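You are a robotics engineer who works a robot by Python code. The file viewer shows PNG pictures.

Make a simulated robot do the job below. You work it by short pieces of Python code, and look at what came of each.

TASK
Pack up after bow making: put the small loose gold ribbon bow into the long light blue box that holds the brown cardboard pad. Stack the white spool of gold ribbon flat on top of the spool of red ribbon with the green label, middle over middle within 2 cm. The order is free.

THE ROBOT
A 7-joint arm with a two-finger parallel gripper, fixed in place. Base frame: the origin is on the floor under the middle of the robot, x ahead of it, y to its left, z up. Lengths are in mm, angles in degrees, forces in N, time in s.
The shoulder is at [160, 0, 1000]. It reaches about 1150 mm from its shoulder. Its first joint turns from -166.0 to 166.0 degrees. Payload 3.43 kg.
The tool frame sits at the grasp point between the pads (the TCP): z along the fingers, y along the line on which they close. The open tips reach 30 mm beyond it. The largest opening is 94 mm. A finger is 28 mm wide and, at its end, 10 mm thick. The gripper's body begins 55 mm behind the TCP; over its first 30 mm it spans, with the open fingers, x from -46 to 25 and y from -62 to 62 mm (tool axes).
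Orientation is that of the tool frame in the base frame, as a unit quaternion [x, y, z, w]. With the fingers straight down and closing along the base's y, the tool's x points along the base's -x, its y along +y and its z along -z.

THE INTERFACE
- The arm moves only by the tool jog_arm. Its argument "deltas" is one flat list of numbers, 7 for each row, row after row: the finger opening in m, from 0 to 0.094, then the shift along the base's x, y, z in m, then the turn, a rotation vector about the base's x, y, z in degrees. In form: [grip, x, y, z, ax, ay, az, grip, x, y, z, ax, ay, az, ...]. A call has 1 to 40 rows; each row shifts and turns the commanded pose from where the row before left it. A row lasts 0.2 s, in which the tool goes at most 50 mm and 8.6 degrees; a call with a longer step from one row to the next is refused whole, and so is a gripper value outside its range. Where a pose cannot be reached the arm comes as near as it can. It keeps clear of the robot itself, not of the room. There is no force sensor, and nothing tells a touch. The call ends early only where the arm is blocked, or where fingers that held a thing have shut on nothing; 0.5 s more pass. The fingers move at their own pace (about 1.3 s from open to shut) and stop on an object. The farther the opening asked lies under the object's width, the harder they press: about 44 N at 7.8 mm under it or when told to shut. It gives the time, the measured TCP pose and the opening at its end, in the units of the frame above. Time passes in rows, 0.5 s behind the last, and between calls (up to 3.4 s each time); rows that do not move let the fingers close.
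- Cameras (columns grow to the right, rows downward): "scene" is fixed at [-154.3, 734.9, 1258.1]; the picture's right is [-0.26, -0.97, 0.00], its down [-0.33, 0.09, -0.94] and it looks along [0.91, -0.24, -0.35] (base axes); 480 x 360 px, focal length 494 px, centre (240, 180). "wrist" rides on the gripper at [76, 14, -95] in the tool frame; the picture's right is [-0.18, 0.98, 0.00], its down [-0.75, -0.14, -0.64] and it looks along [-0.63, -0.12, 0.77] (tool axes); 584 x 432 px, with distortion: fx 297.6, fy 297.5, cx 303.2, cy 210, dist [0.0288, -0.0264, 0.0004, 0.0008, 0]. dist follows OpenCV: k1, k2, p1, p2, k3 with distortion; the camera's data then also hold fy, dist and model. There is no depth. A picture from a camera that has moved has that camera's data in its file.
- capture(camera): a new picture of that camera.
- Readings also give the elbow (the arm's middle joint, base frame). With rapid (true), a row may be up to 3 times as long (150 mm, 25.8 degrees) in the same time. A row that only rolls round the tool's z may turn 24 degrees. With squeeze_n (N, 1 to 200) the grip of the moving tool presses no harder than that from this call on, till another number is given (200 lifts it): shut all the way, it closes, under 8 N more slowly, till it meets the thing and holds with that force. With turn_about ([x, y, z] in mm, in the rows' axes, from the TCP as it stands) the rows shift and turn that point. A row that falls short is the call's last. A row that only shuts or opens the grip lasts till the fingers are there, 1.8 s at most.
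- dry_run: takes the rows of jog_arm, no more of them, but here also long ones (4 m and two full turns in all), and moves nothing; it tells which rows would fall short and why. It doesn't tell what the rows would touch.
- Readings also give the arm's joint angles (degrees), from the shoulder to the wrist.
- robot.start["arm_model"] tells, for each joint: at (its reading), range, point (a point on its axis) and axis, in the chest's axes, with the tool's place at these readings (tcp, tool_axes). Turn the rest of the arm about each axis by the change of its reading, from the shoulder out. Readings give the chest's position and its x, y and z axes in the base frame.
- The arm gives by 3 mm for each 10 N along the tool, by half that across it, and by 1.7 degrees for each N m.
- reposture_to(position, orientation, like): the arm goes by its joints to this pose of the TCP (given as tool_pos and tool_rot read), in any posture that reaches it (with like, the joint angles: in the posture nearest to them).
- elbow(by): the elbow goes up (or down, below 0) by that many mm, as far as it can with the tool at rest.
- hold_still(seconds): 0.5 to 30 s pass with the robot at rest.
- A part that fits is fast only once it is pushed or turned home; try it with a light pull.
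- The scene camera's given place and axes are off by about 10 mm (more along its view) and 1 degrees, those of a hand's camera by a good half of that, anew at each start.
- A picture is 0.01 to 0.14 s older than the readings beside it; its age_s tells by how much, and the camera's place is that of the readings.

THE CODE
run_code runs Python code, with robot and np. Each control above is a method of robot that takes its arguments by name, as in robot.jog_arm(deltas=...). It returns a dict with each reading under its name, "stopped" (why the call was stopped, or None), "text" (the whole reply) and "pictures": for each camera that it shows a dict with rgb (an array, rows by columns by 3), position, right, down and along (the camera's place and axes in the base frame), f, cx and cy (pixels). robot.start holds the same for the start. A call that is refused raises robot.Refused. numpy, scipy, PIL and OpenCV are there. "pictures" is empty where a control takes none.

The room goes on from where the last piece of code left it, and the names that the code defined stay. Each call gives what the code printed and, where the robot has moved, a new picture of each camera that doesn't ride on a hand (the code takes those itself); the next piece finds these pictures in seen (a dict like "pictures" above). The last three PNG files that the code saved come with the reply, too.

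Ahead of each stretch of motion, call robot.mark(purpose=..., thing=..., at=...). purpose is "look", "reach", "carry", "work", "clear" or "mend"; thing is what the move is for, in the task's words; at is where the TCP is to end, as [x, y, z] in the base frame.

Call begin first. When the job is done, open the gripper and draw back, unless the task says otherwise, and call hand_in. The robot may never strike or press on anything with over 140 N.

Request:
begin()

```text
The code runs in /workdir/runs/start0.
clock: 0.0
tool_pos: [262.1, 546.7, 1108.9]
tool_rot: [-0.001, 1.0, 0.0, 0.0]
width: 94.0
joint angles: [-78.9, 11.7, 0.6, 105.5, -0.1, 62.8, 79.5]
elbow: [188.3, 138.7, 1479.8]
chest position: [160.4, 0.3, 998.0]
chest axes: [[1.0, 0.0004, -0.0003], [-0.0004, 1.0, -0.0001], [0.0003, 0.0001, 1.0]]
at 0 s; pictures: scene
```

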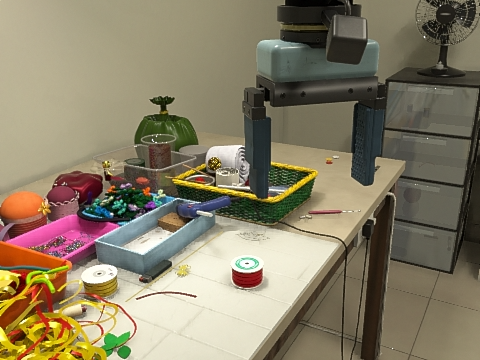

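```python
from PIL import Image
import cv2
print(robot.start.keys())
print(robot.start['arm_model'])
s=robot.capture(camera='scene'); w=robot.capture(camera='wrist')
print(w['text'])
S=s['pictures']['scene']; W=w['pictures']['wrist']
print({k:v for k,v in S.items() if k!='rgb'});print({k:v for k,v in W.items() if k!='rgb'})
Image.fromarray(S['rgb']).resize((1440,1080),Image.LANCZOS).save('s.png')
Image.fromarray(W['rgb']).resize((1168,864),Image.LANCZOS).save('w.png')
```

```text
dict_keys(['stopped', 'text', 'clock', 'tool_pos', 'tool_rot', 'width', 'joint angles', 'elbow', 'chest position', 'chest axes', 'pictures', 'arm_model'])
{'at': [-78.91, 11.68, 0.6, 105.53, -0.14, 62.79, 79.54], 'range': [[-164.0, 164.0], [-84.0, 118.0], [-147.0, 147.0], [2.0, 147.0], [-164.0, 164.0], [-115.0, 115.0], [-172.0, 172.0]], 'point': [[-0.3, -0.1, -158.5], [-0.3, -0.1, 1.5], [5.4, 29.6, 147.9], [26.5, 140.1, 480.8], [53.0, 283.0, 454.3], [101.5, 545.8, 316.9], [101.5, 545.8, 246.9]], 'axis': [[0.0003, 0.0001, -1.0], [-0.9813, 0.1924, -0.0003], [0.0386, 0.1986, 0.9793], [-0.9832, 0.1823, 0.0018], [0.1614, 0.8747, -0.4571], [-0.9834, 0.1812, -0.0004], [0.0004, 0.0001, -1.0]], 'slides': [False, False, False, False, False, False, False], 'tcp': [101.5, 545.8, 111.9], 'tool_axes': [[-1.0, -0.0003, -0.0004], [-0.0003, 1.0, 0.0001], [0.0004, 0.0001, -1.0]]}
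taken
{'position': array([-154.3,  734.9, 1258.1]), 'right': array([-0.2608, -0.9654,  0.    ]), 'down': array([-0.3333,  0.09  , -0.9385]), 'along': array([ 0.906 , -0.2448, -0.3453]), 'f': 494.5, 'cx': 240.0, 'cy': 180.0, 'age_s': 0.03}
{'position': array([ 186.5,  560.1, 1202.4]), 'right': array([0.1828, 0.9831, 0.0017]), 'down': array([ 0.7539, -0.1413,  0.6417]), 'along': array([ 0.6311, -0.116 , -0.767 ]), 'f': 297.6, 'cx': 303.2, 'cy': 210.0, 'fy': 297.5, 'dist': array([ 0.0288, -0.0264,  0.0004,  0.0008,  0.    ]), 'model': 'radial', 'age_s': 0.047}
at 0 s; pictures: s.png, w.png
```

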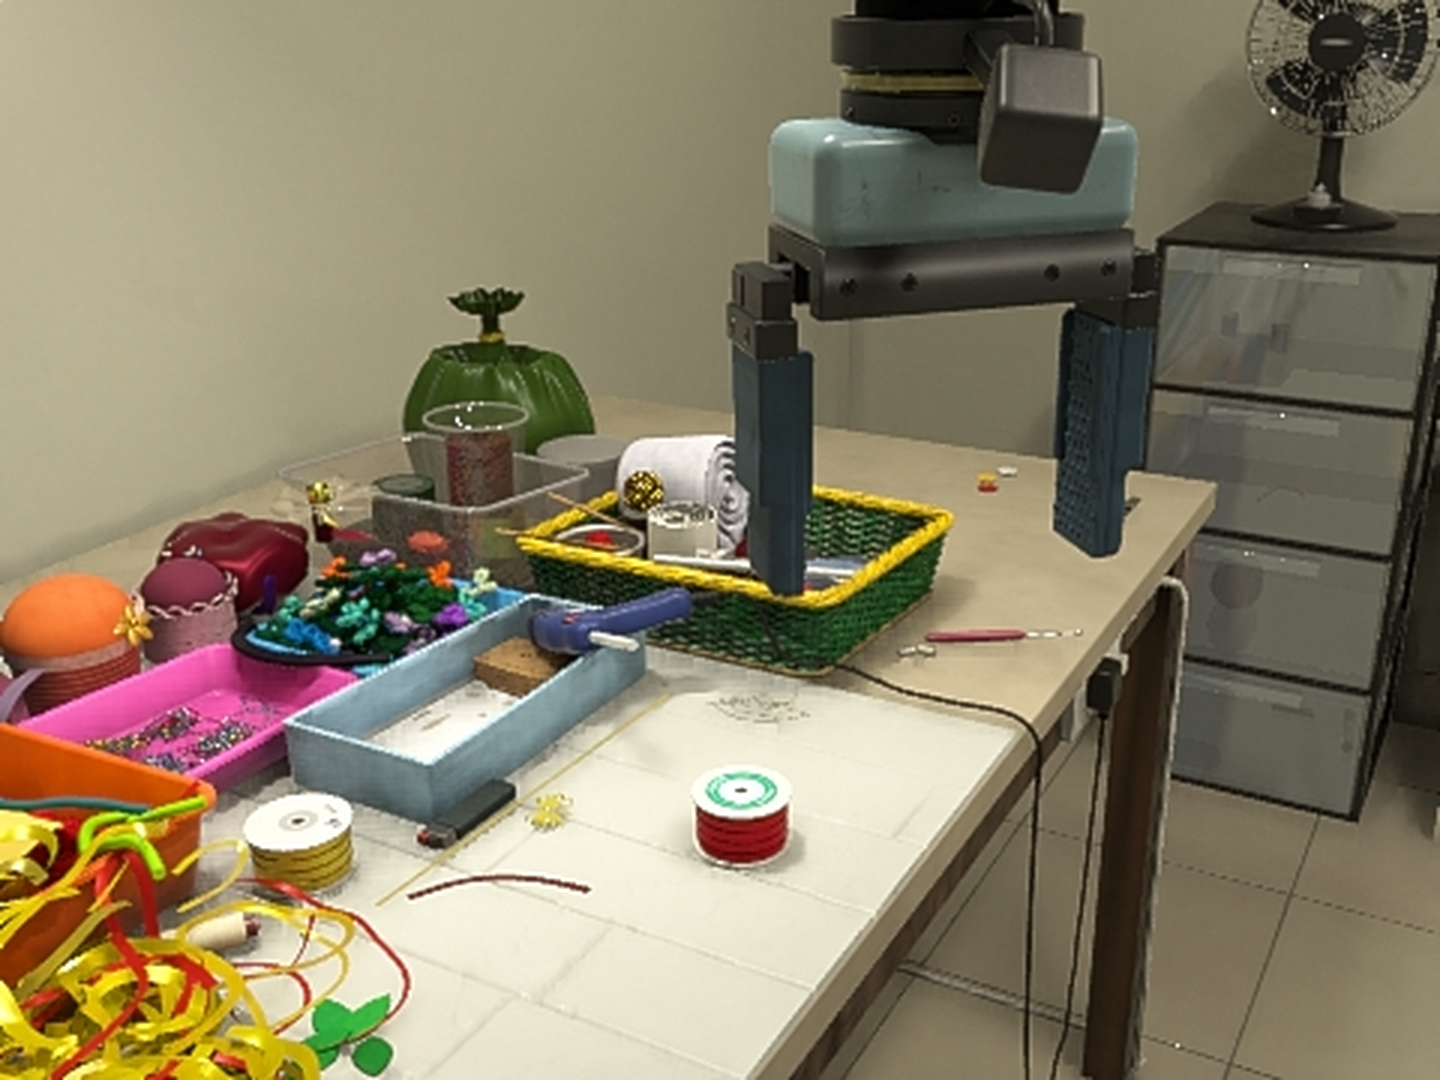

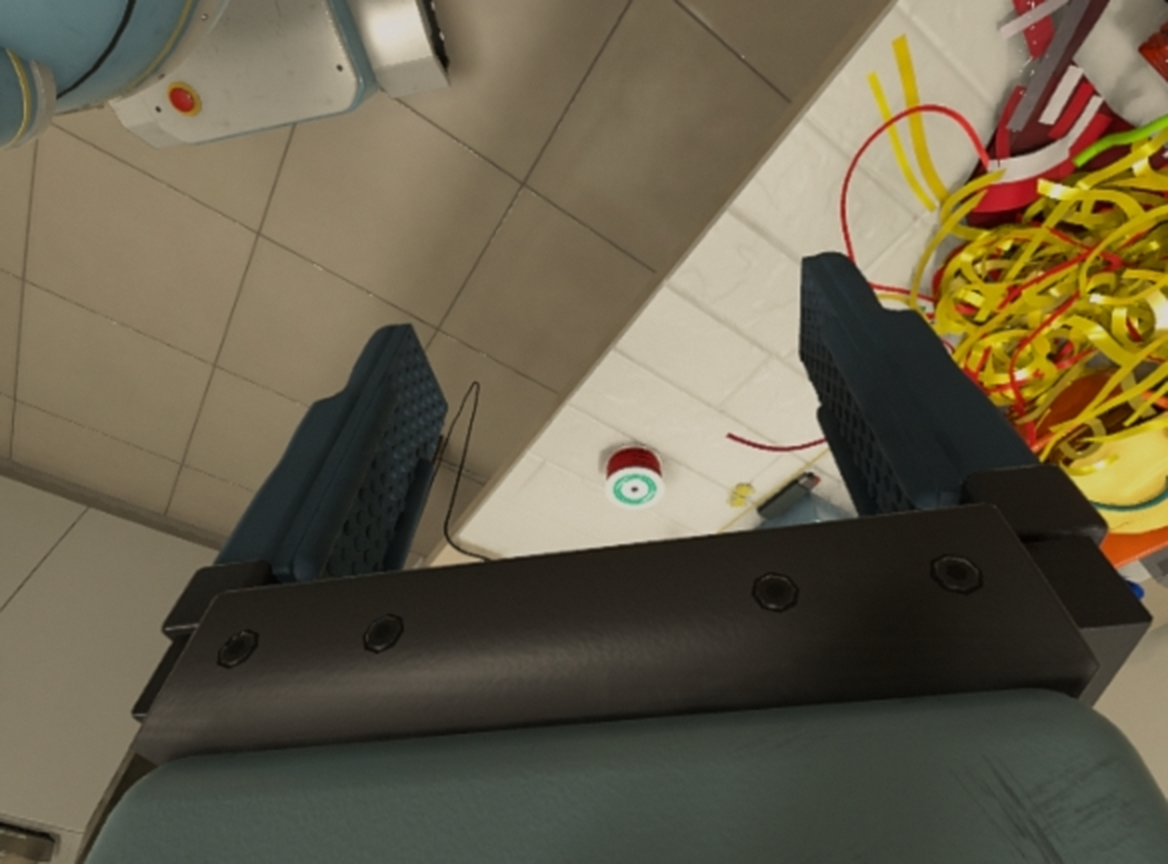

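```python
from scipy.spatial.transform import Rotation as R
def ray(P,u,v):
    if 'dist' in P:
        K=np.array([[P['f'],0,P['cx']],[0,P['fy'],P['cy']],[0,0,1]])
        x,y=cv2.undistortPoints(np.array([[[u,v]]],float),K,np.array(P['dist']))[0,0]
    else: x,y=(u-P['cx'])/P['f'],(v-P['cy'])/P['f']
    d=P['along']+x*P['right']+y*P['down']
    return np.array(P['position'],float),d/np.linalg.norm(d)
def proj(P,X):
    X=np.atleast_2d(X).astype(float)-P['position']
    c=np.stack([X@P['right'],X@P['down'],X@P['along']],1)
    K=np.array([[P['f'],0,P['cx']],[0,P.get('fy',P['f']),P['cy']],[0,0,1]])
    return cv2.projectPoints(c,np.zeros(3),np.zeros(3),K,np.array(P.get('dist',np.zeros(5))))[0][:,0]
def tri(*rs):
    A=np.zeros((3,3));b=np.zeros(3)
    for o,d in rs:
        M=np.eye(3)-np.outer(d,d);A+=M;b+=M@o
    X=np.linalg.solve(A,b)
    return X,[np.linalg.norm(np.cross(X-o,d)) for o,d in rs]
def onz(P,u,v,z):
    o,d=ray(P,u,v);return o+d*(z-o[2])/d[2]
def crop(P,x0,y0,x1,y1,k,name,grid=10):
    im=Image.fromarray(P['rgb']).crop((x0,y0,x1,y1)).resize(((x1-x0)*k,(y1-y0)*k),Image.BICUBIC)
    a=np.array(im).copy()
    for x in range((x0//grid+1)*grid,x1,grid):
        X=int((x-x0+.5)*k);cv2.line(a,(X,0),(X,8),(255,0,0),1);cv2.putText(a,str(x),(X-12,22),0,.4,(255,0,0),1)
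    for y in range((y0//grid+1)*grid,y1,grid):
        Y=int((y-y0+.5)*k);cv2.line(a,(0,Y),(8,Y),(255,0,0),1);cv2.putText(a,str(y),(10,Y+4),0,.4,(255,0,0),1)
    Image.fromarray(a).save(name)
np.set_printoptions(precision=1,suppress=True)
print('red top',tri(ray(S,246.7,263),ray(W,317,244.3)))
print('bow',tri(ray(S,182.7,270),ray(W,370.2,247)))
print('cord end',tri(ray(S,196,296),ray(W,364,217.5)))
crop(S,60,180,280,320,6,'s.png'); crop(W,280,200,440,290,8,'w.png')
```

```text
red top (array([608.5, 512.8, 802.7]), [np.float64(3.5651982646336258), np.float64(3.5651982646337697)])
bow (array([684.3, 619.8, 760.1]), [np.float64(4.54030036494965), np.float64(4.540300364949405)])
cord end (array([598.1, 610.6, 755.8]), [np.float64(2.957814960586137), np.float64(2.9578149605861235)])
at 0 s; pictures: s.png, w.png
```

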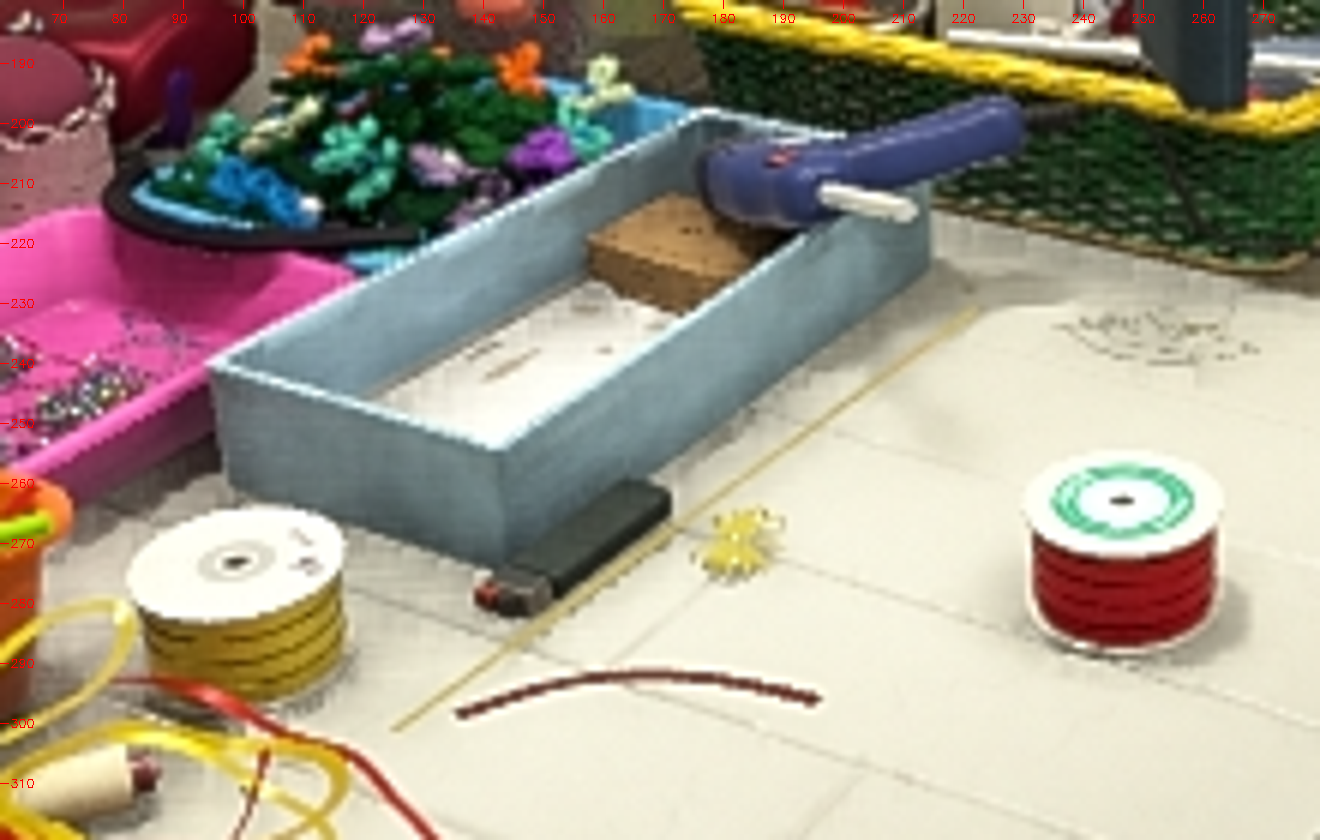

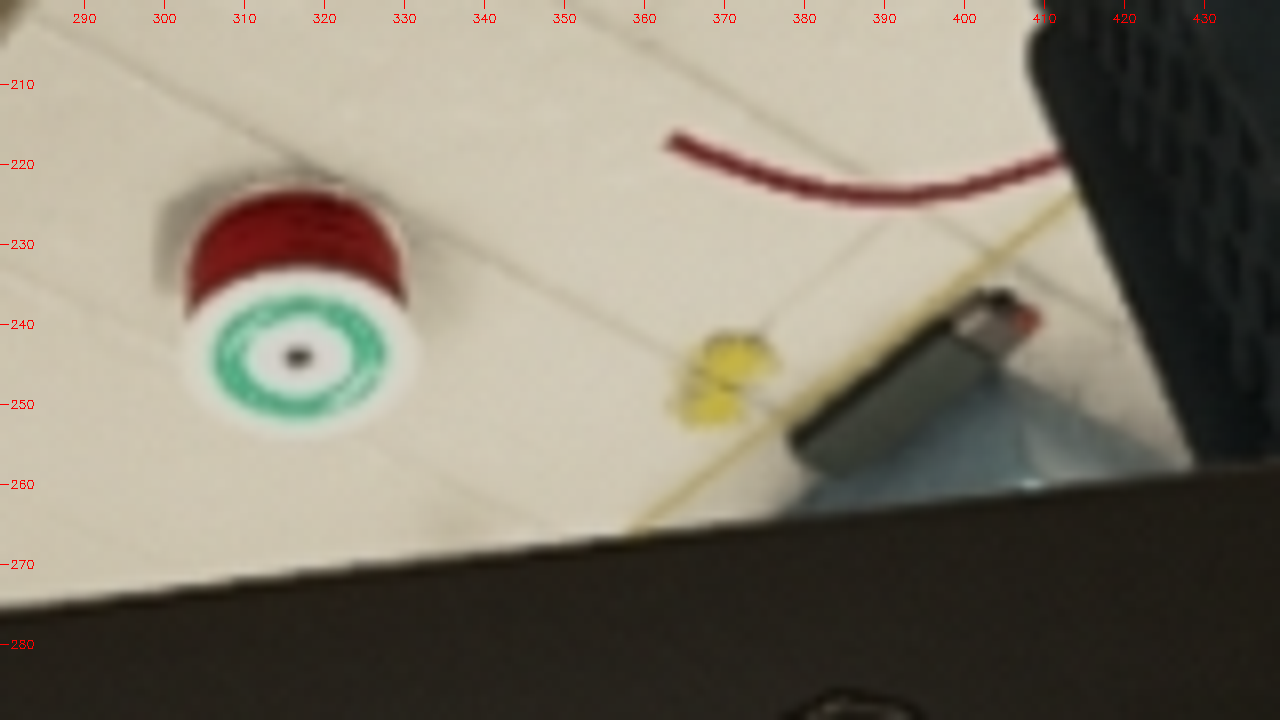

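```python
zt=757
for n,(u,v,z) in dict(gold_top=(98.8,273,zt+38),gold_botfront=(101,298,zt),red_botfront=(247,288.5,zt),box_bot_near=(143.5,274.5,zt),box_bot_l=(97.5,261,zt),box_bot_far=(214.5,224,zt),
  box_top_near=(142.5,253.7,zt+45),box_top_l=(94.5,240,zt+45),box_top_farl=(176.5,198,zt+45),pad=(157,226,zt),lighter1=(141,280,zt),lighter2=(171,267,zt),sk1=(124,301,zt),sk2=(223,231,zt),
  orange=(71,265,zt+90),gun=(228,200,zt+70),bowL=(175,272,zt),bowR=(190,268,zt),bowT=(184,264,zt),bowB=(181,276,zt)).items():
    print(n,onz(S,u,v,z))
print(proj(S,onz(S,143.5,274.5,zt)+[0,0,45]))
def topview(P,z,x0,x1,y0,y1,k,name,grid=50):
    # up = +x, left = +y
    xs=np.arange(x1,x0,-1/k); ys=np.arange(y1,y0,-1/k)
    X,Y=np.meshgrid(xs,ys,indexing='ij')
    pts=np.stack([X.ravel(),Y.ravel(),np.full(X.size,z)],1)-P['position']
    c=np.stack([pts@P['right'],pts@P['down'],pts@P['along']],1)
    x=c[:,0]/c[:,2];y=c[:,1]/c[:,2];r2=x*x+y*y
    k1,k2,p1,p2,_=P.get('dist',np.zeros(5))
    f=1+k1*r2+k2*r2*r2
    u=(x*f+2*p1*x*y+p2*(r2+2*x*x))*P['f']+P['cx'];v=(y*f+p1*(r2+2*y*y)+2*p2*x*y)*P.get('fy',P['f'])+P['cy']
    u[(c[:,2]<0)|(r2>2.5)]=-9
    a=cv2.remap(P['rgb'],u.reshape(X.shape).astype('f4'),v.reshape(X.shape).astype('f4'),cv2.INTER_CUBIC)
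    for x in range((x0//grid+1)*grid,x1,grid):
        r=int((x1-x)*k);cv2.putText(a,str(x),(2,r+4),0,.45,(255,0,0),1)
        for y in range((y0//grid+1)*grid,y1,grid):
            cv2.drawMarker(a,(int((y1-y)*k),r),(0,0,255),cv2.MARKER_CROSS,6,1)
    for y in range((y0//grid+1)*grid,y1,grid):
        cv2.putText(a,str(y),(int((y1-y)*k)-14,14),0,.45,(255,0,0),1)
    Image.fromarray(a).save(name)
topview(S,zt,400,1050,350,1000,1.6,'t.png')
```

```text
gold_top [660.2 777.3 795. ]
gold_botfront [637.8 777.2 757. ]
red_botfront [599.5 517.9 757. ]
box_bot_near [698.8 697.5 757. ]
box_bot_l [776.1 783.2 757. ]
box_bot_far [885.5 516.4 757. ]
box_top_near [699.1 696.3 802. ]
box_top_l [781.7 784.7 802. ]
box_top_farl [960.4 593.6 802. ]
pad [909.9 648.7 757. ]
lighter1 [679.9 703.7 757. ]
lighter2 [713.3 642.4 757. ]
sk1 [617.6 738.1 757. ]
sk2 [843.8 505.6 757. ]
orange [606.7 816.5 847. ]
gun [856.8 490.  827. ]
bowL [692.2 637.4 757. ]
bowR [699.6 606.6 757. ]
bowT [718.3 615.6 757. ]
bowB [674.5 628.4 757. ]
[[141.9 253.9]]
at 0 s; pictures: t.png
```

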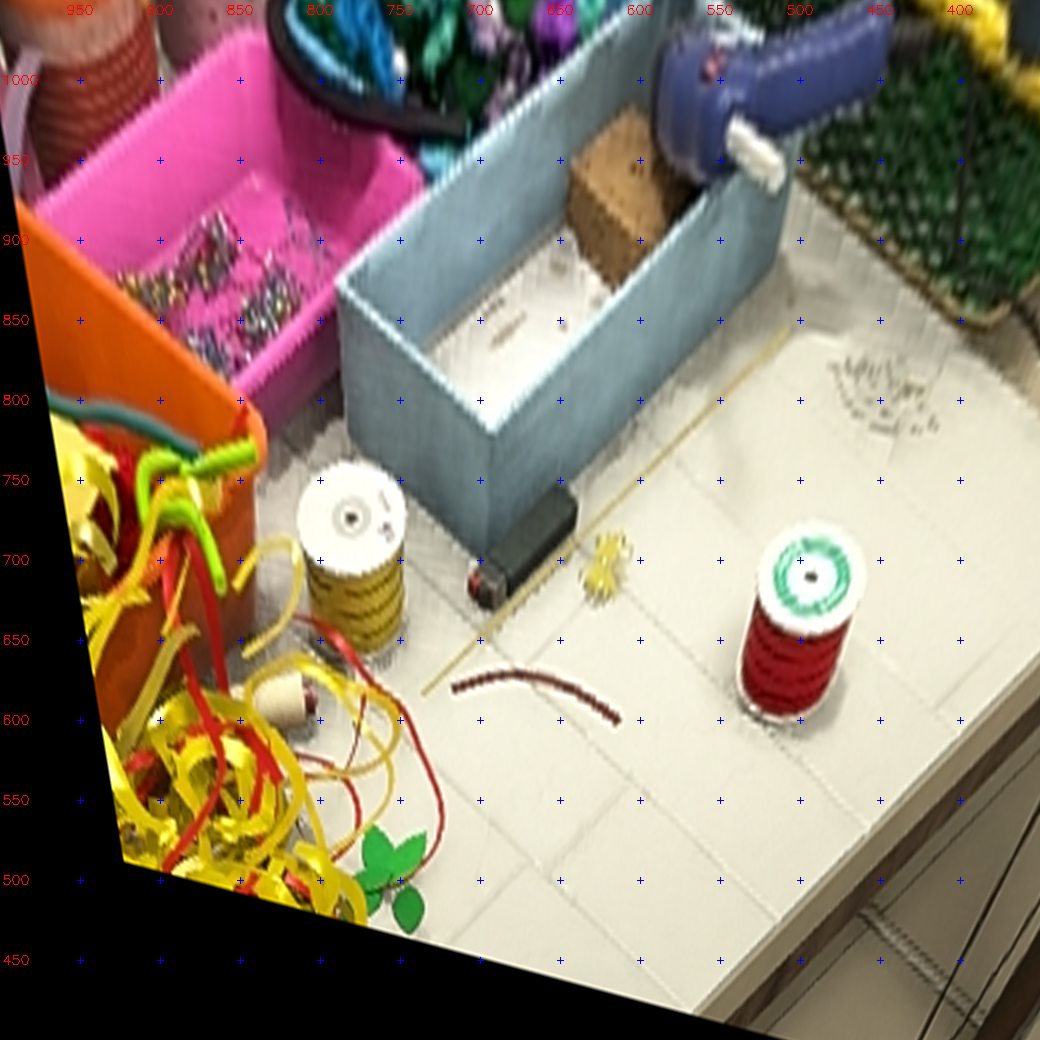

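```python
from scipy.spatial.transform import Slerp
from scipy.interpolate import CubicSpline, PchipInterpolator
R0=R.from_quat([0,1,0,0])
def ori(yaw,lean=0,leandir=50):
    # lean>0: fingertips point outward along leandir
    a=np.radians(leandir); ax=np.array([np.sin(a),-np.cos(a),0])
    return R.from_rotvec(ax*np.radians(lean))*R.from_euler('z',yaw,degrees=True)*R0
st=dict(p=np.array(robot.start['tool_pos']),r=R.from_quat(robot.start['tool_rot']),g=94.)
def dry(*poses):
    p,r=st['p'],st['r'];rows=[]
    for q,s in poses:
        rows+=[st['g']/1000,*((np.array(q)-p)/1000),*(s*r.inv()).as_rotvec(degrees=True)];p,r=np.array(q),s
    return robot.dry_run(deltas=[float(x) for x in rows])['text']
print(ori(45,10).apply([0,0,1]).round(2).tolist())
print(dry(([670,605,880],ori(45)),([688,620,788],ori(45)),([688,620,860],ori(45)),([775,700,860],ori(45)),([775,700,800],ori(45))))
print(dry(([670,605,880],ori(45)),([665,778,880],ori(45)),([665,778,795],ori(45))))
print(dry(([670,605,880],ori(45)),([665,778,880],ori(90)),([665,778,795],ori(90))))
```

```text
[0.11, 0.13, -0.98]
every row is in reach
every row is in reach
every row is in reach
at 0 s; pictures: scene
```

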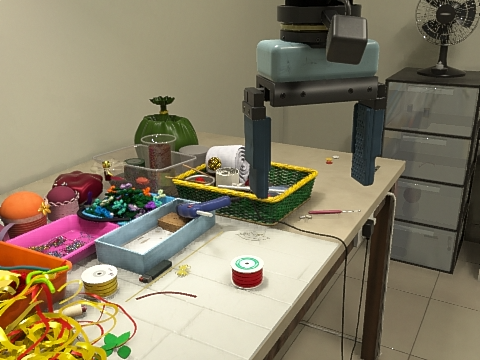

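```python
def plan(wps,v=40.,w=7.,g=None,gspan=(0,1),nmin=2):
    # smooth path through waypoints [(pos,rot)], eased at both ends; v = top mm per row
    P=[st['p']]+[np.array(q,float) for q,_ in wps]; Rs=[st['r']]+[s for _,s in wps]
    d=[max(np.linalg.norm(P[i+1]-P[i])/v,np.degrees((Rs[i+1]*Rs[i].inv()).magnitude())/w,1e-3) for i in range(len(wps))]
    t=np.r_[0,np.cumsum(d)]; f=PchipInterpolator(t,np.array(P)); sl=Slerp(t,R.concatenate(Rs))
    n=max(nmin,int(np.ceil(t[-1]))+2)
    while True:
        sp=np.minimum(np.minimum(np.arange(1,n+1),np.arange(n,0,-1))/3,1.)
        u=np.clip(np.r_[0,np.cumsum(sp)]/sp.sum()*t[-1],0,t[-1])
        pp=f(u); rr=sl(u)
        dp=np.diff(pp,axis=0); dr=np.array([(rr[i+1]*rr[i].inv()).as_rotvec(degrees=True) for i in range(n)])
        if np.linalg.norm(dp,axis=1).max()<min(49,v*1.25) and np.linalg.norm(dr,axis=1).max()<8.4: break
        n+=1
    g1=st['g'] if g is None else g
    gs=st['g']+(g1-st['g'])*np.clip((np.arange(1,n+1)/n-gspan[0])/(gspan[1]-gspan[0]),0,1)
    return np.c_[gs/1000,dp/1000,dr],P[-1],Rs[-1],g1
def send(rows):
    r=robot.jog_arm(deltas=[float(x) for x in np.array(rows).ravel()])
    print('stopped',r['stopped'],'pos',r['tool_pos'],'rot',r['tool_rot'],'w',r['width'],'j',r['joint angles'],'t',r['clock'])
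    return r
def go(wps,**k):
    rows,p,r,g=plan(wps,**k)
    out=send(rows); st.update(p=p,r=r,g=g)
    print('err',np.array(out['tool_pos'])-p,(R.from_quat(out['tool_rot'])*r.inv()).as_rotvec(degrees=True))
    return out
def wrist(name='w.png'):
    P=robot.capture(camera='wrist')['pictures']['wrist']
    Image.fromarray(P['rgb']).resize((1168,864),Image.LANCZOS).save(name);return P
robot.mark(purpose='reach',thing='small loose gold ribbon bow',at=[688,620,789])
o1=go([([630,605,925],ori(45))],g=60)
W1=wrist()
```

```text
stopped None pos [628.3, 603.9, 927.0] rot [-0.383, 0.924, 0.0, -0.002] w 60.1 j [-49.7, 42.8, 4.0, 80.0, -3.2, 57.4, 9.5] t 3.8
err [-1.7 -1.1  2. ] [-0.1  0.2  0. ]
at 4 s; pictures: scene, w.png
```

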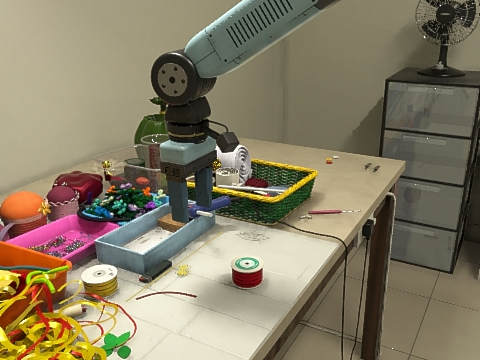

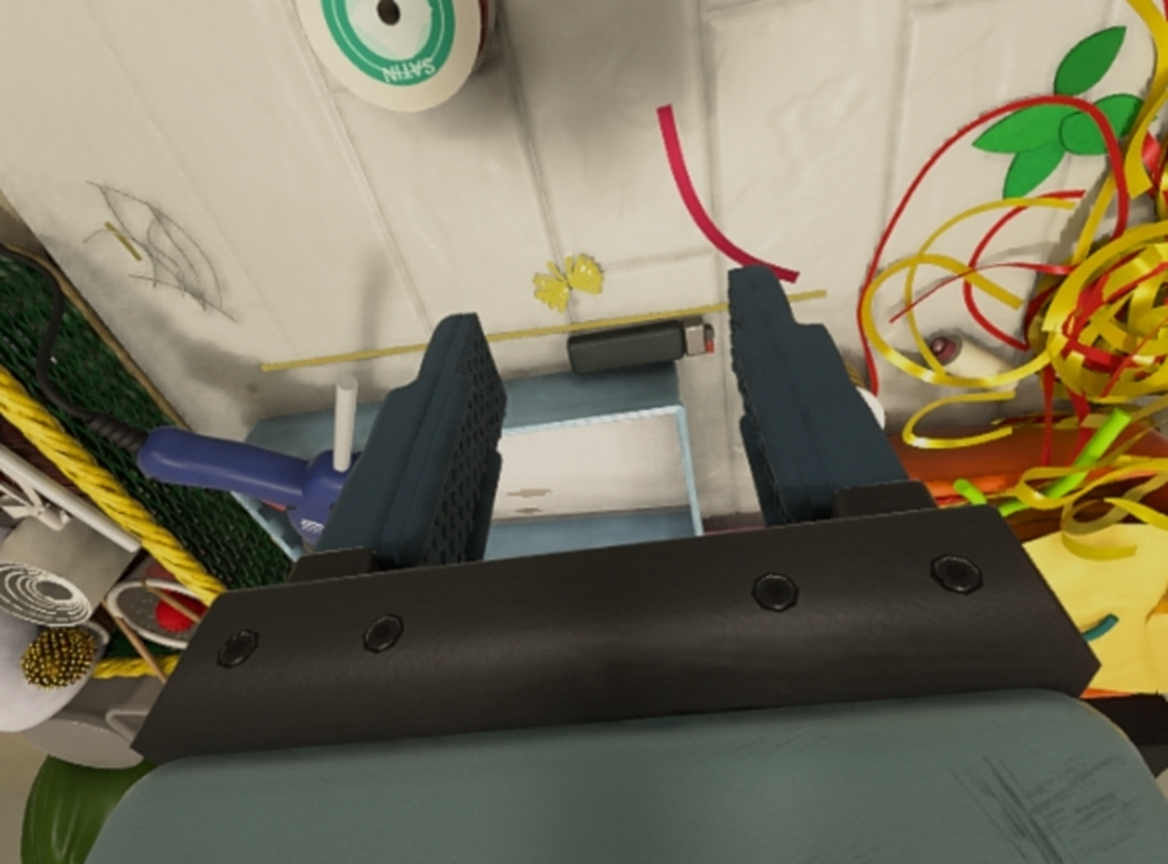

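```python
S1=seen['scene']
obs={'red':[(S,246.6,263),(W,316.7,244),(W1,194,5)],
'bow':[(S,182.3,270),(W,370,247),(W1,283.5,140.5)],
'cord':[(S,196,296),(W,363.3,217),(W1,331.7,53)],
'cord2':[(S,135.5,298.7),(W1,399,138)],
'boxtop':[(S,142.5,253.7),(W,408.3,260),(W1,340.5,204)],
'sk1':[(S,124.5,301),(W1,412.5,146.5)],'sk2':[(S,223,231),(W1,130.5,183.7)]}
for n,o in obs.items():
    print(n,tri(*[ray(*a) for a in o]), tri(*[ray(*a) for a in o[1:]]) if len(o)>2 else '')
crop(W1,240,105,370,205,9,'w.png')
topview(W1,755,560,880,440,900,2.5,'t.png')
```

```text
red (array([620.3, 512.2, 793.6]), [np.float64(3.8615783462708575), np.float64(5.914967334926575), np.float64(4.147054477905677)]) (array([624.6, 510.6, 782.5]), [np.float64(3.4807084523833276), np.float64(3.4807084523831544)])
bow (array([683.8, 619.7, 760.2]), [np.float64(5.380909817286475), np.float64(4.685428656824508), np.float64(0.704983862163128)]) (array([684.6, 618.2, 756.1]), [np.float64(1.8459177571223937), np.float64(1.8459177571220886)])
cord (array([598.6, 610.6, 754.9]), [np.float64(3.2716660859197315), np.float64(4.361196271998132), np.float64(1.1897009445090214)]) (array([599.2, 610. , 750.9]), [np.float64(2.498767614615093), np.float64(2.4987676146150037)])
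cord2 (array([622.7, 715.5, 752.6]), [np.float64(3.1880592193532), np.float64(3.188059219353241)]) 
boxtop (array([692.2, 691.1, 800.3]), [np.float64(7.235441123306528), np.float64(5.369455744900916), np.float64(2.1351868756345236)]) (array([688.6, 687.1, 801. ]), [np.float64(1.684427882395308), np.float64(1.6844278823954402)])
sk1 (array([622.2, 734.6, 751.1]), [np.float64(3.5475033258464945), np.float64(3.547503325846719)]) 
sk2 (array([797.5, 516.3, 780.3]), [np.float64(0.0555308860545617), np.float64(0.055530886054718204)])
at 4 s; pictures: w.png, t.png
```

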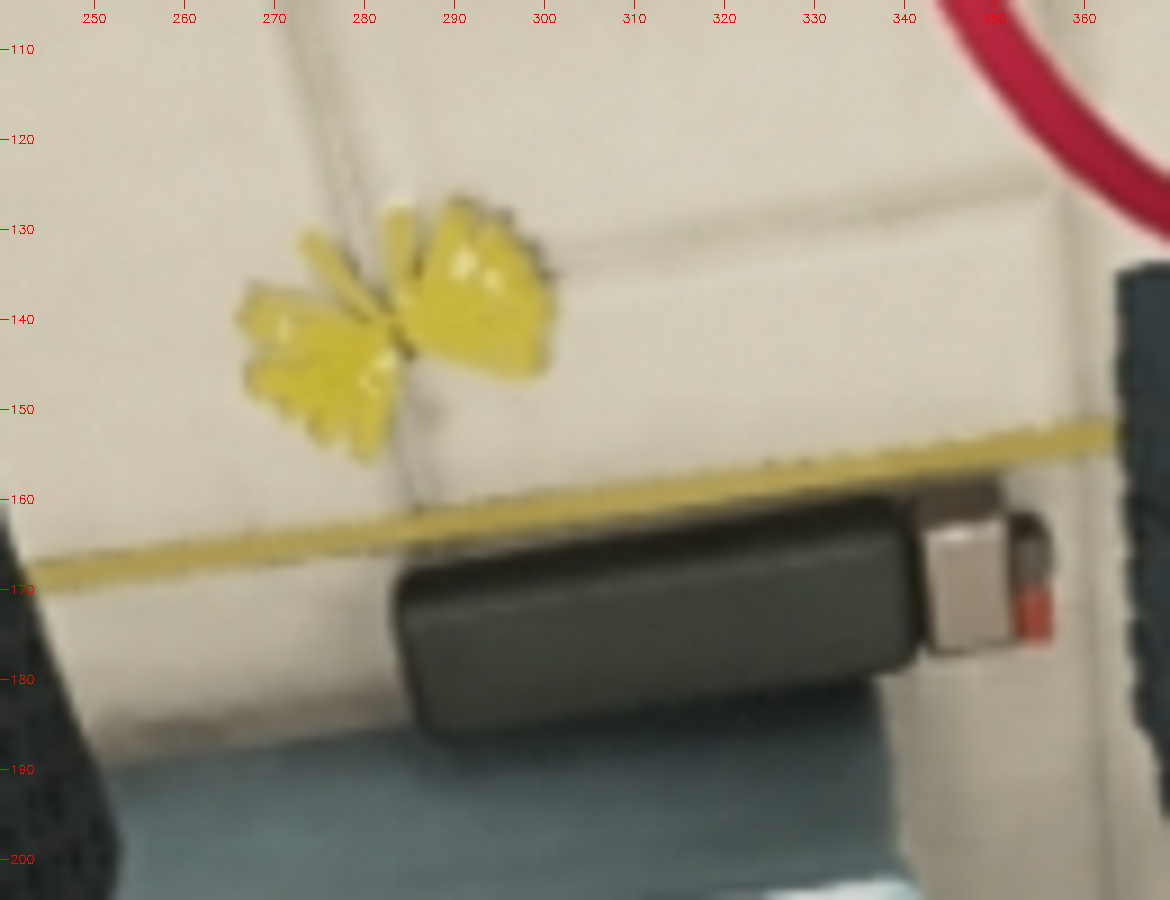

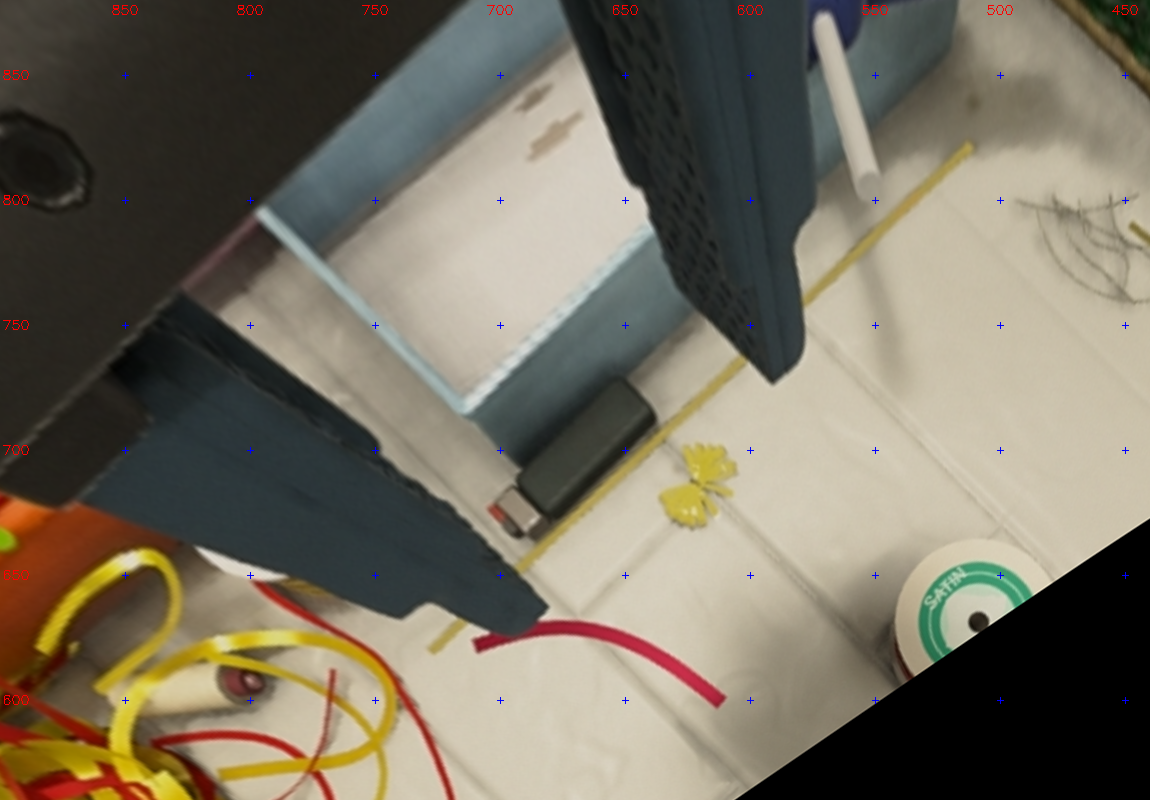

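```python
robot.mark(purpose='reach',thing='small loose gold ribbon bow',at=[684,618,785])
o2=go([([683,617,835],ori(55))],g=50,v=30)
W2=wrist()
topview(W2,755,600,800,500,760,4,'t.png',grid=20)
```

```text
stopped None pos [681.6, 615.0, 837.9] rot [-0.46, 0.888, 0.002, -0.001] w 49.8 j [-46.2, 53.0, 6.1, 72.9, -5.8, 54.4, -1.4] t 5.4
err [-1.4 -2.   2.9] [ 0.2  0.2 -0.2]
at 5 s; pictures: scene, w.png, t.png
```

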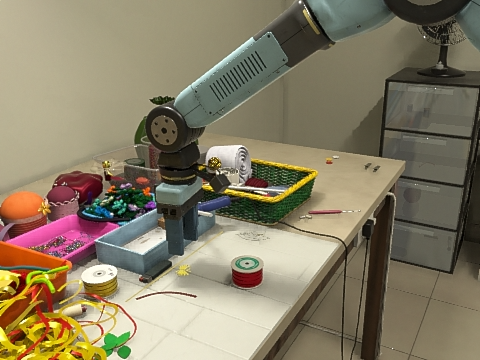

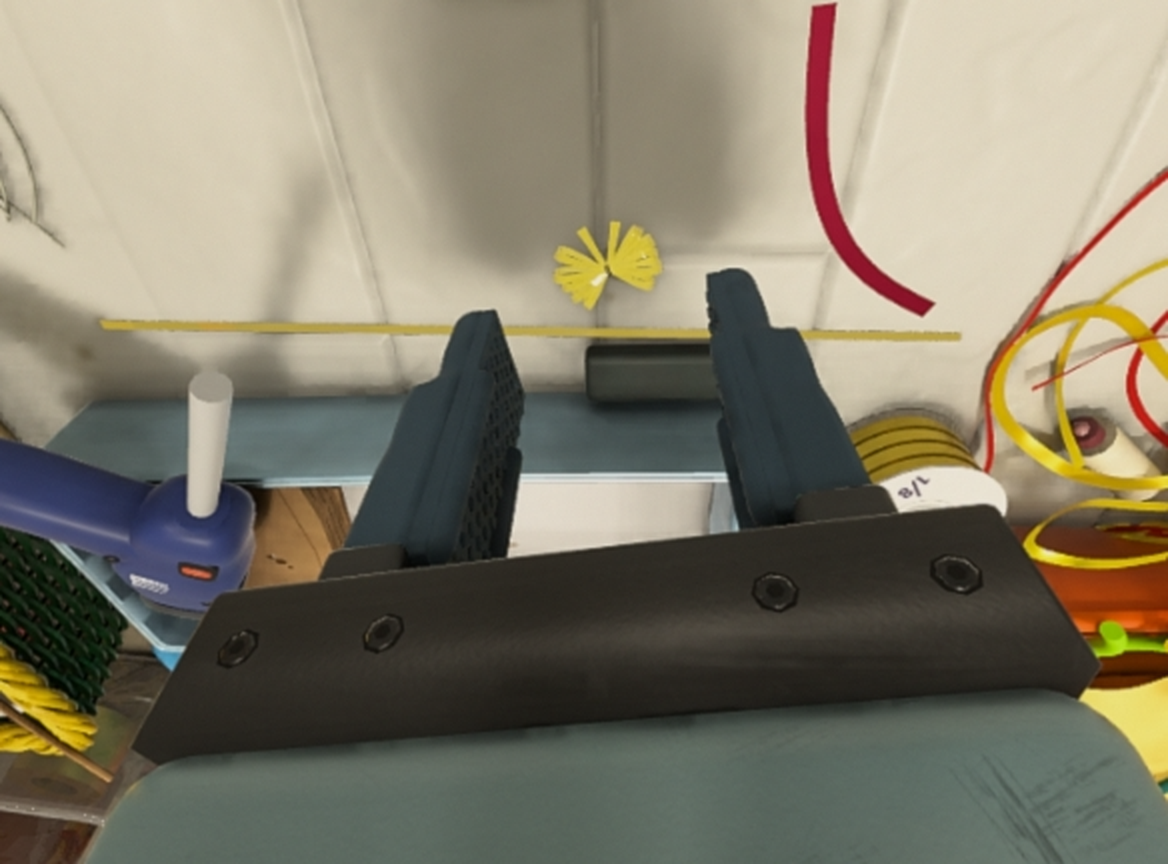

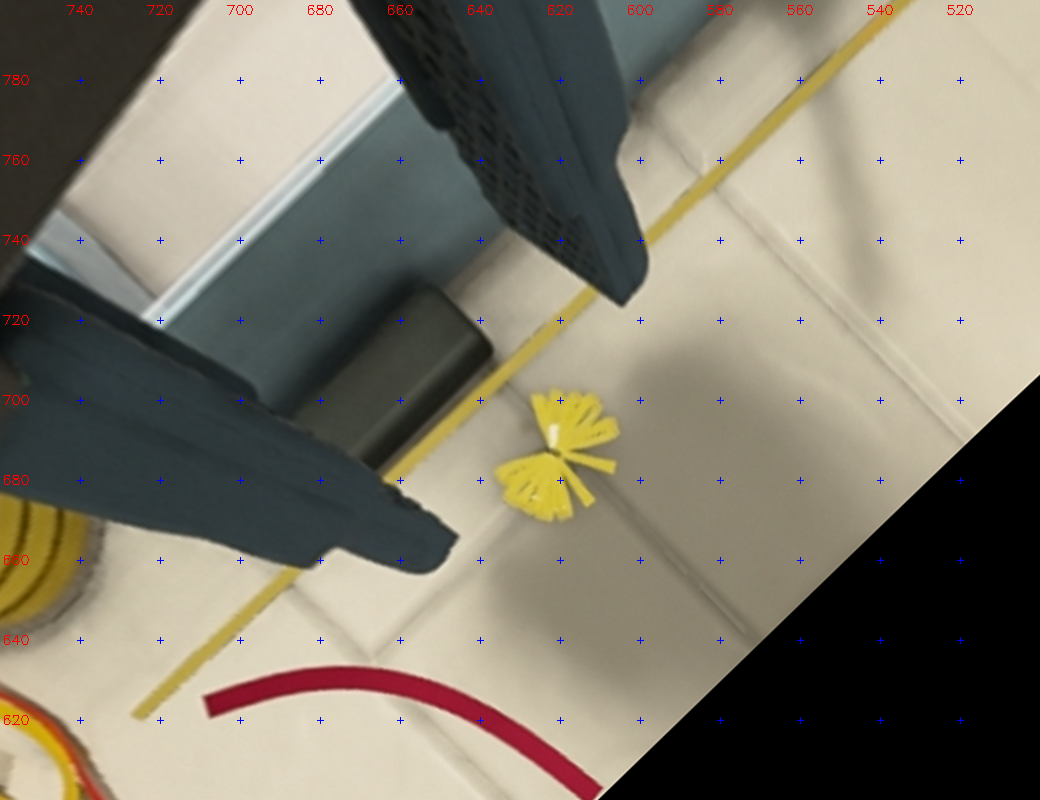

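```python
S2=seen['scene']
def sheet(items,name,h=12,k=10,cols=5):
    tiles=[]
    for lab,P,u,v in items:
        M=np.array([[1/k,0,u-h],[0,1/k,v-h]])
        a=cv2.warpAffine(P['rgb'],M,(2*h*k,2*h*k),flags=cv2.INTER_CUBIC|cv2.WARP_INVERSE_MAP)
        cv2.drawMarker(a,(h*k,h*k),(0,0,255),cv2.MARKER_CROSS,14,1);cv2.putText(a,lab,(3,14),0,.5,(255,0,255),1);a[0]=0;a[:,0]=0
        tiles.append(a)
    while len(tiles)%cols: tiles.append(np.zeros_like(tiles[0]))
    Image.fromarray(np.vstack([np.hstack(tiles[i:i+cols]) for i in range(0,len(tiles),cols)])).save(name)
pics=dict(S=S,W=W,W1=W1,W2=W2)
obs={'red':[('S',246.6,263),('W',316.7,244),('W1',194,5)],
'bow':[('S',182.3,270),('W',370,247),('W1',283.5,141),('W2',303,134)],
'cord':[('S',196,296),('W',363.3,217),('W1',331.7,53),('W2',412,2)],
'cord2':[('S',135.5,298.7),('W1',399,138),('W2',464.3,155)],
'boxtop':[('S',142.5,253.7),('W',408.3,260),('W1',340.5,204)],
'sk1':[('S',124.5,301),('W1',412.5,146.5),('W2',480,168)],'sk2':[('S',223,231),('W1',130.5,183.7),('W2',50.7,162)],
'glue':[('S',211,214.3),('W1',173,191),('W2',105,193)],
'btn':[('S',189.5,205.7),('W2',98,286)],
'leaf':[('S',126,357),('W1',562.5,13)],
'thread':[('S',84.5,308.5),('W1',470.5,174),('W2',543,216)],
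'lred':[('S',140.5,278.5),('W',407.5,239.5),('W1',354.3,173)],
}
sheet([(n+' '+p,pics[p],u,v) for n,o in obs.items() for p,u,v in o],'a.png',cols=6,k=9)
crop(W2,200,100,420,240,6,'w.png')
crop(S2,150,200,220,290,12,'s.png')
```

```text
at 5 s; pictures: a.png, w.png, s.png
```

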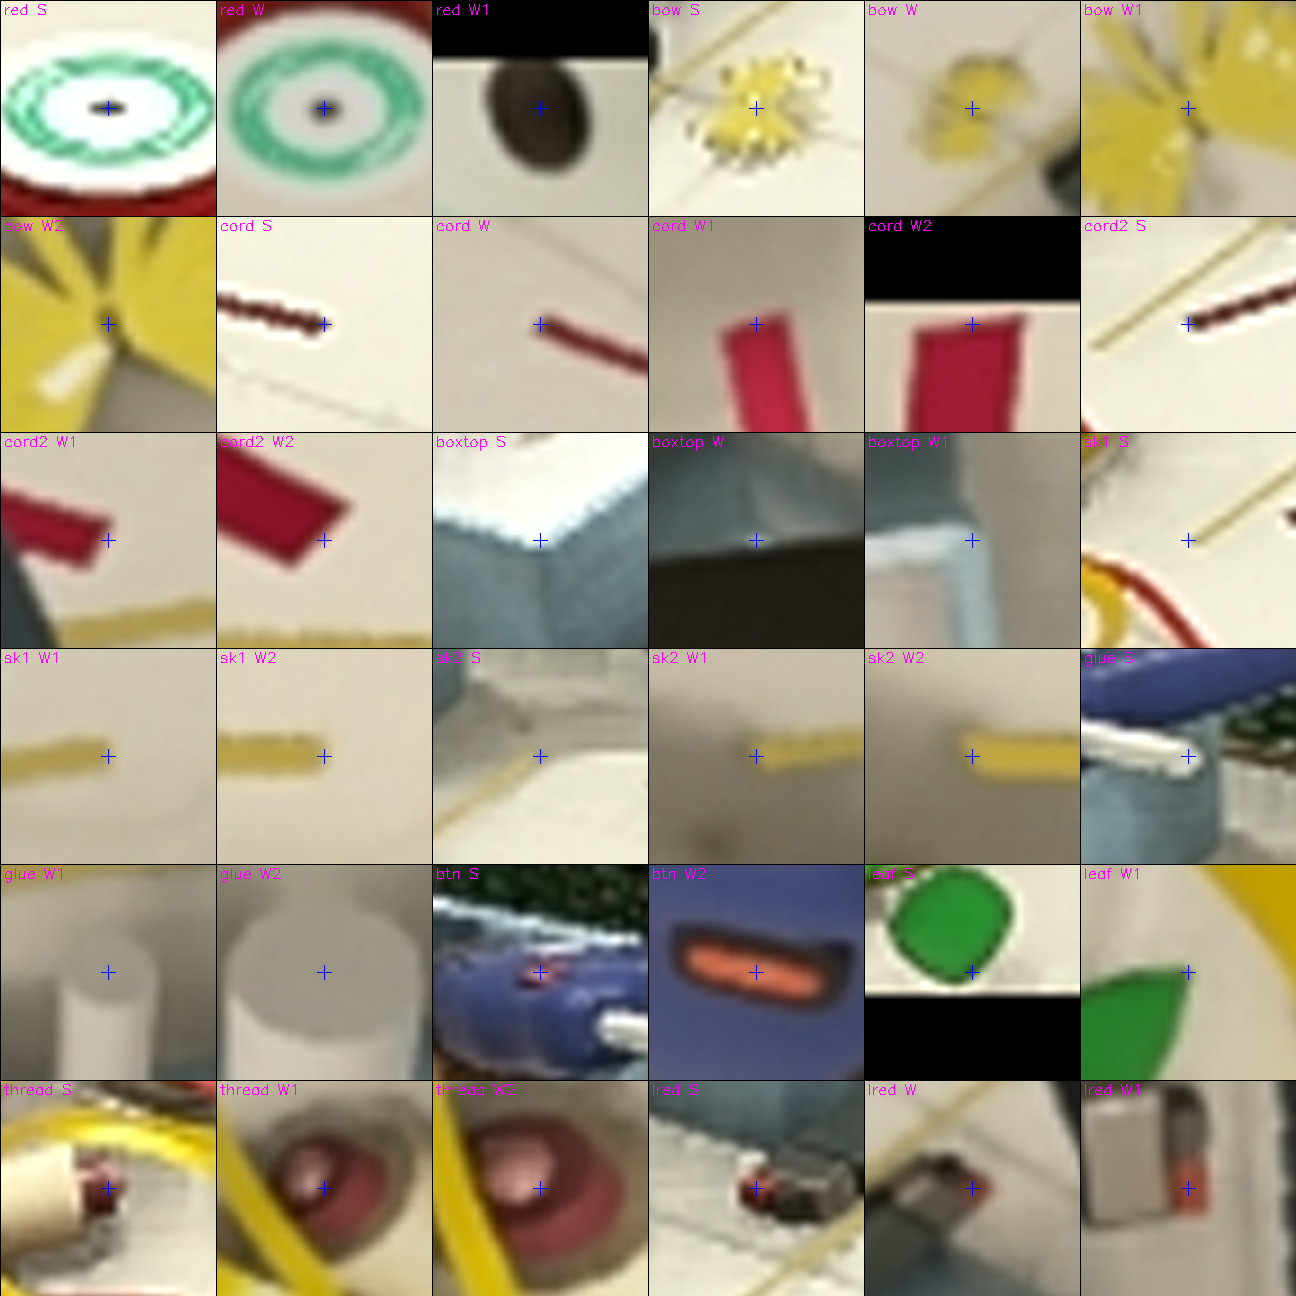

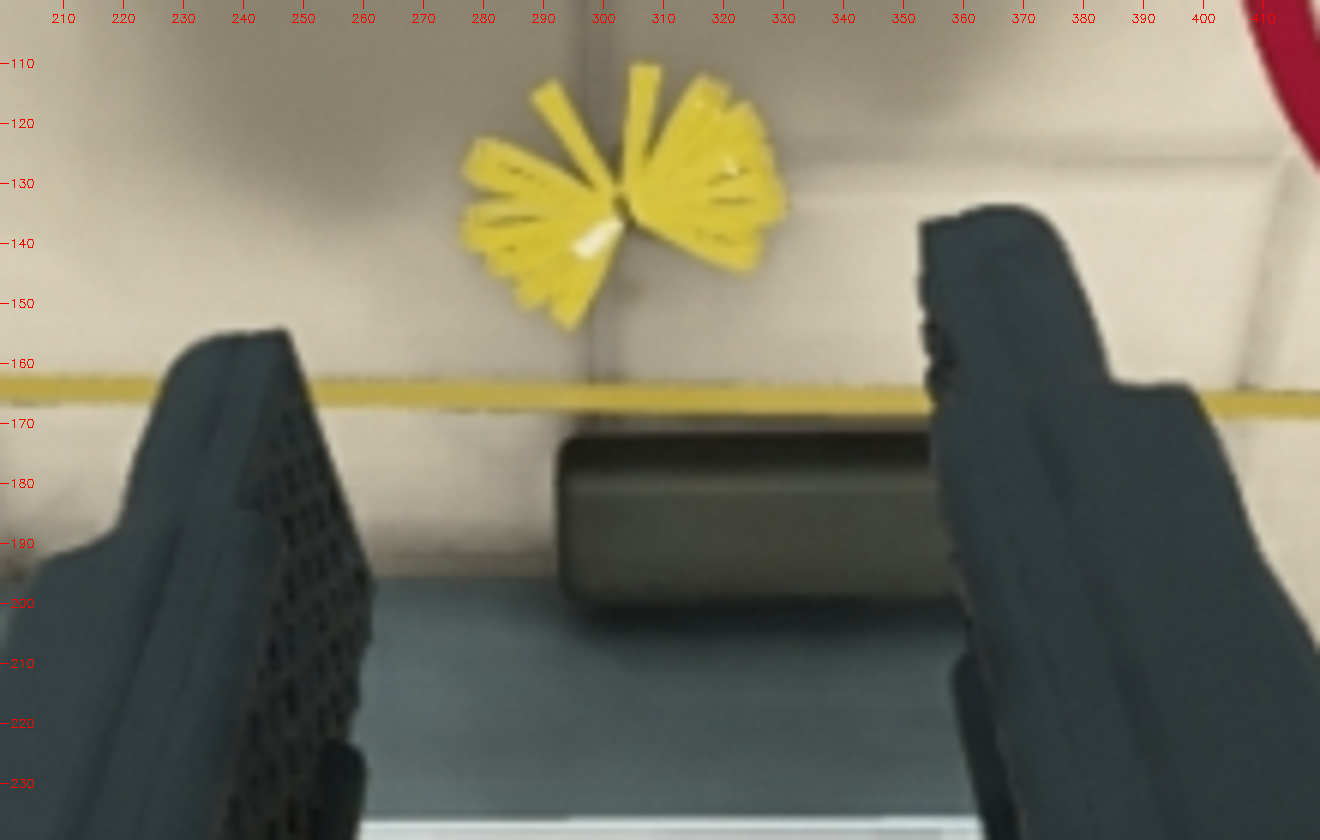

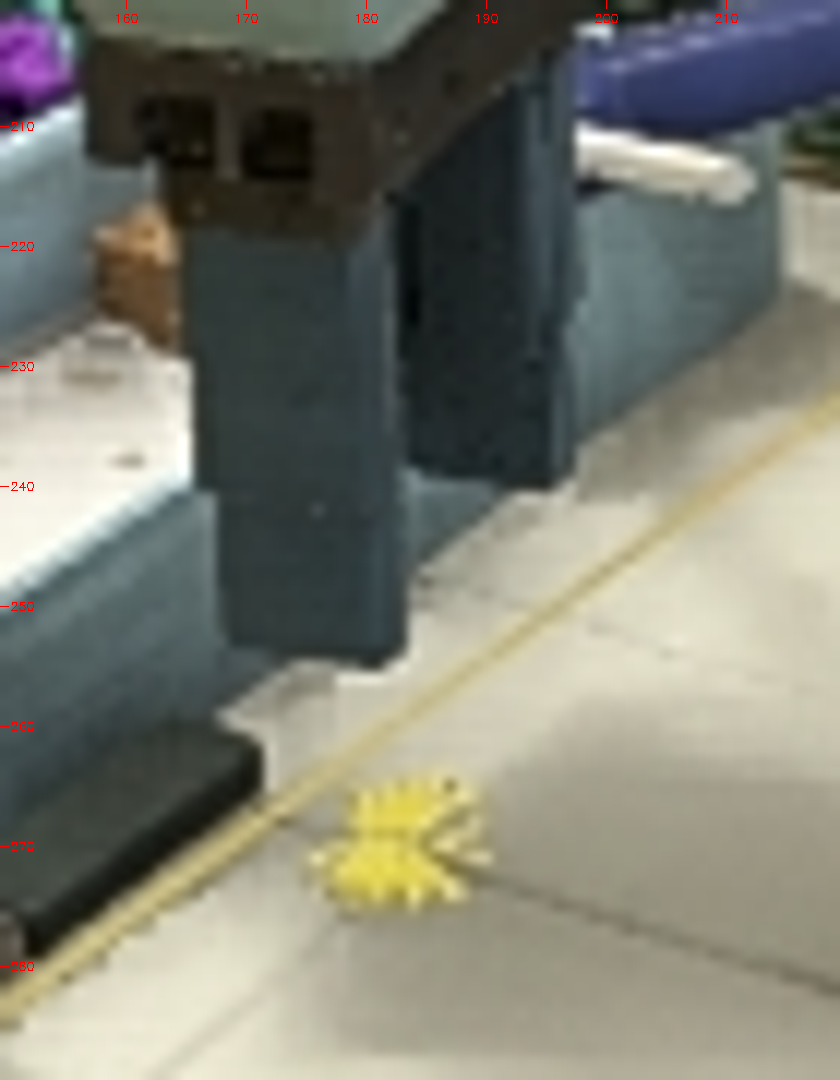

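```python
from scipy.optimize import least_squares
obs.pop('leaf');obs.pop('thread')
obs['sk1'][0]=('S',125.2,301.2);obs['sk2'][2]=('W2',50,162);obs['sk2'][0]=('S',222.5,231);obs['cord2'][1]=('W1',398.2,138.5);obs['cord2'][2]=('W2',464,154.5);obs['cord2'][0]=('S',135.9,298.7);obs['red'][2]=('W1',194,5.5)
tp={'W':robot.start,'W1':o1,'W2':o2}
def T(o,x): return np.array(o['tool_pos'])+R.from_quat(o['tool_rot']).apply(x)
def adj(P,q):
    M=np.stack([P['right'],P['down'],P['along']],1); M2=M@R.from_rotvec(np.radians(q[3:6])).as_matrix()
    Q=dict(P);Q.update(position=P['position']+M@q[:3],right=M2[:,0],down=M2[:,1],along=M2[:,2]);return Q
fing=[('W',1,-1,205,161.5),('W',1,1,401,128.5),('W',-1,-1,223,202),('W1',1,-1,237,156),('W1',1,1,363.7,135),('W2',1,-1,247.3,154.5),('W2',1,1,353,136.5),('W2',-1,-1,261.5,197)]
for p,sx,sy,u,v in fing: print(p,sx,sy,(u,v),proj(pics[p],T(tp[p],[14*sx,sy*tp[p]['width']/2,30])))
sheet([(p,pics[p],u,v) for p,_,_,u,v in fing],'a.png',cols=4)
for o in (robot.start,o1,o2):
    print([(sx,sy,proj(S,T(o,[13*sx,sy*o['width']/2,30]))[0].round(1).tolist()) for sx in(1,-1) for sy in (1,-1)])
crop(S,230,140,400,210,8,'s.png');crop(S1,160,170,230,235,12,'s1.png')
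```

```text
W 1 -1 (205, 161.5) [[200.7 158.7]]
W 1 1 (401, 128.5) [[404.8 123.3]]
W -1 -1 (223, 202) [[222.  204.2]]
W1 1 -1 (237, 156) [[233.5 153.4]]
W1 1 1 (363.7, 135) [[363.8 131.2]]
W2 1 -1 (247.3, 154.5) [[243.6 150.4]]
W2 1 1 (353, 136.5) [[351.6 131.8]]
W2 -1 -1 (261.5, 197) [[260.3 197.6]]
[(1, 1, [273.4, 202.5]), (1, -1, [364.2, 192.8]), (-1, 1, [264.8, 192.6]), (-1, -1, [351.8, 183.8])]
[(1, 1, [191.9, 225.9]), (1, -1, [211.3, 213.3]), (-1, 1, [179.4, 222.6]), (-1, -1, [199.2, 210.4])]
[(1, 1, [186.7, 257.0]), (1, -1, [198.0, 245.3]), (-1, 1, [174.2, 254.7]), (-1, -1, [185.9, 243.2])]
at 5 s; pictures: a.png, s.png, s1.png
```

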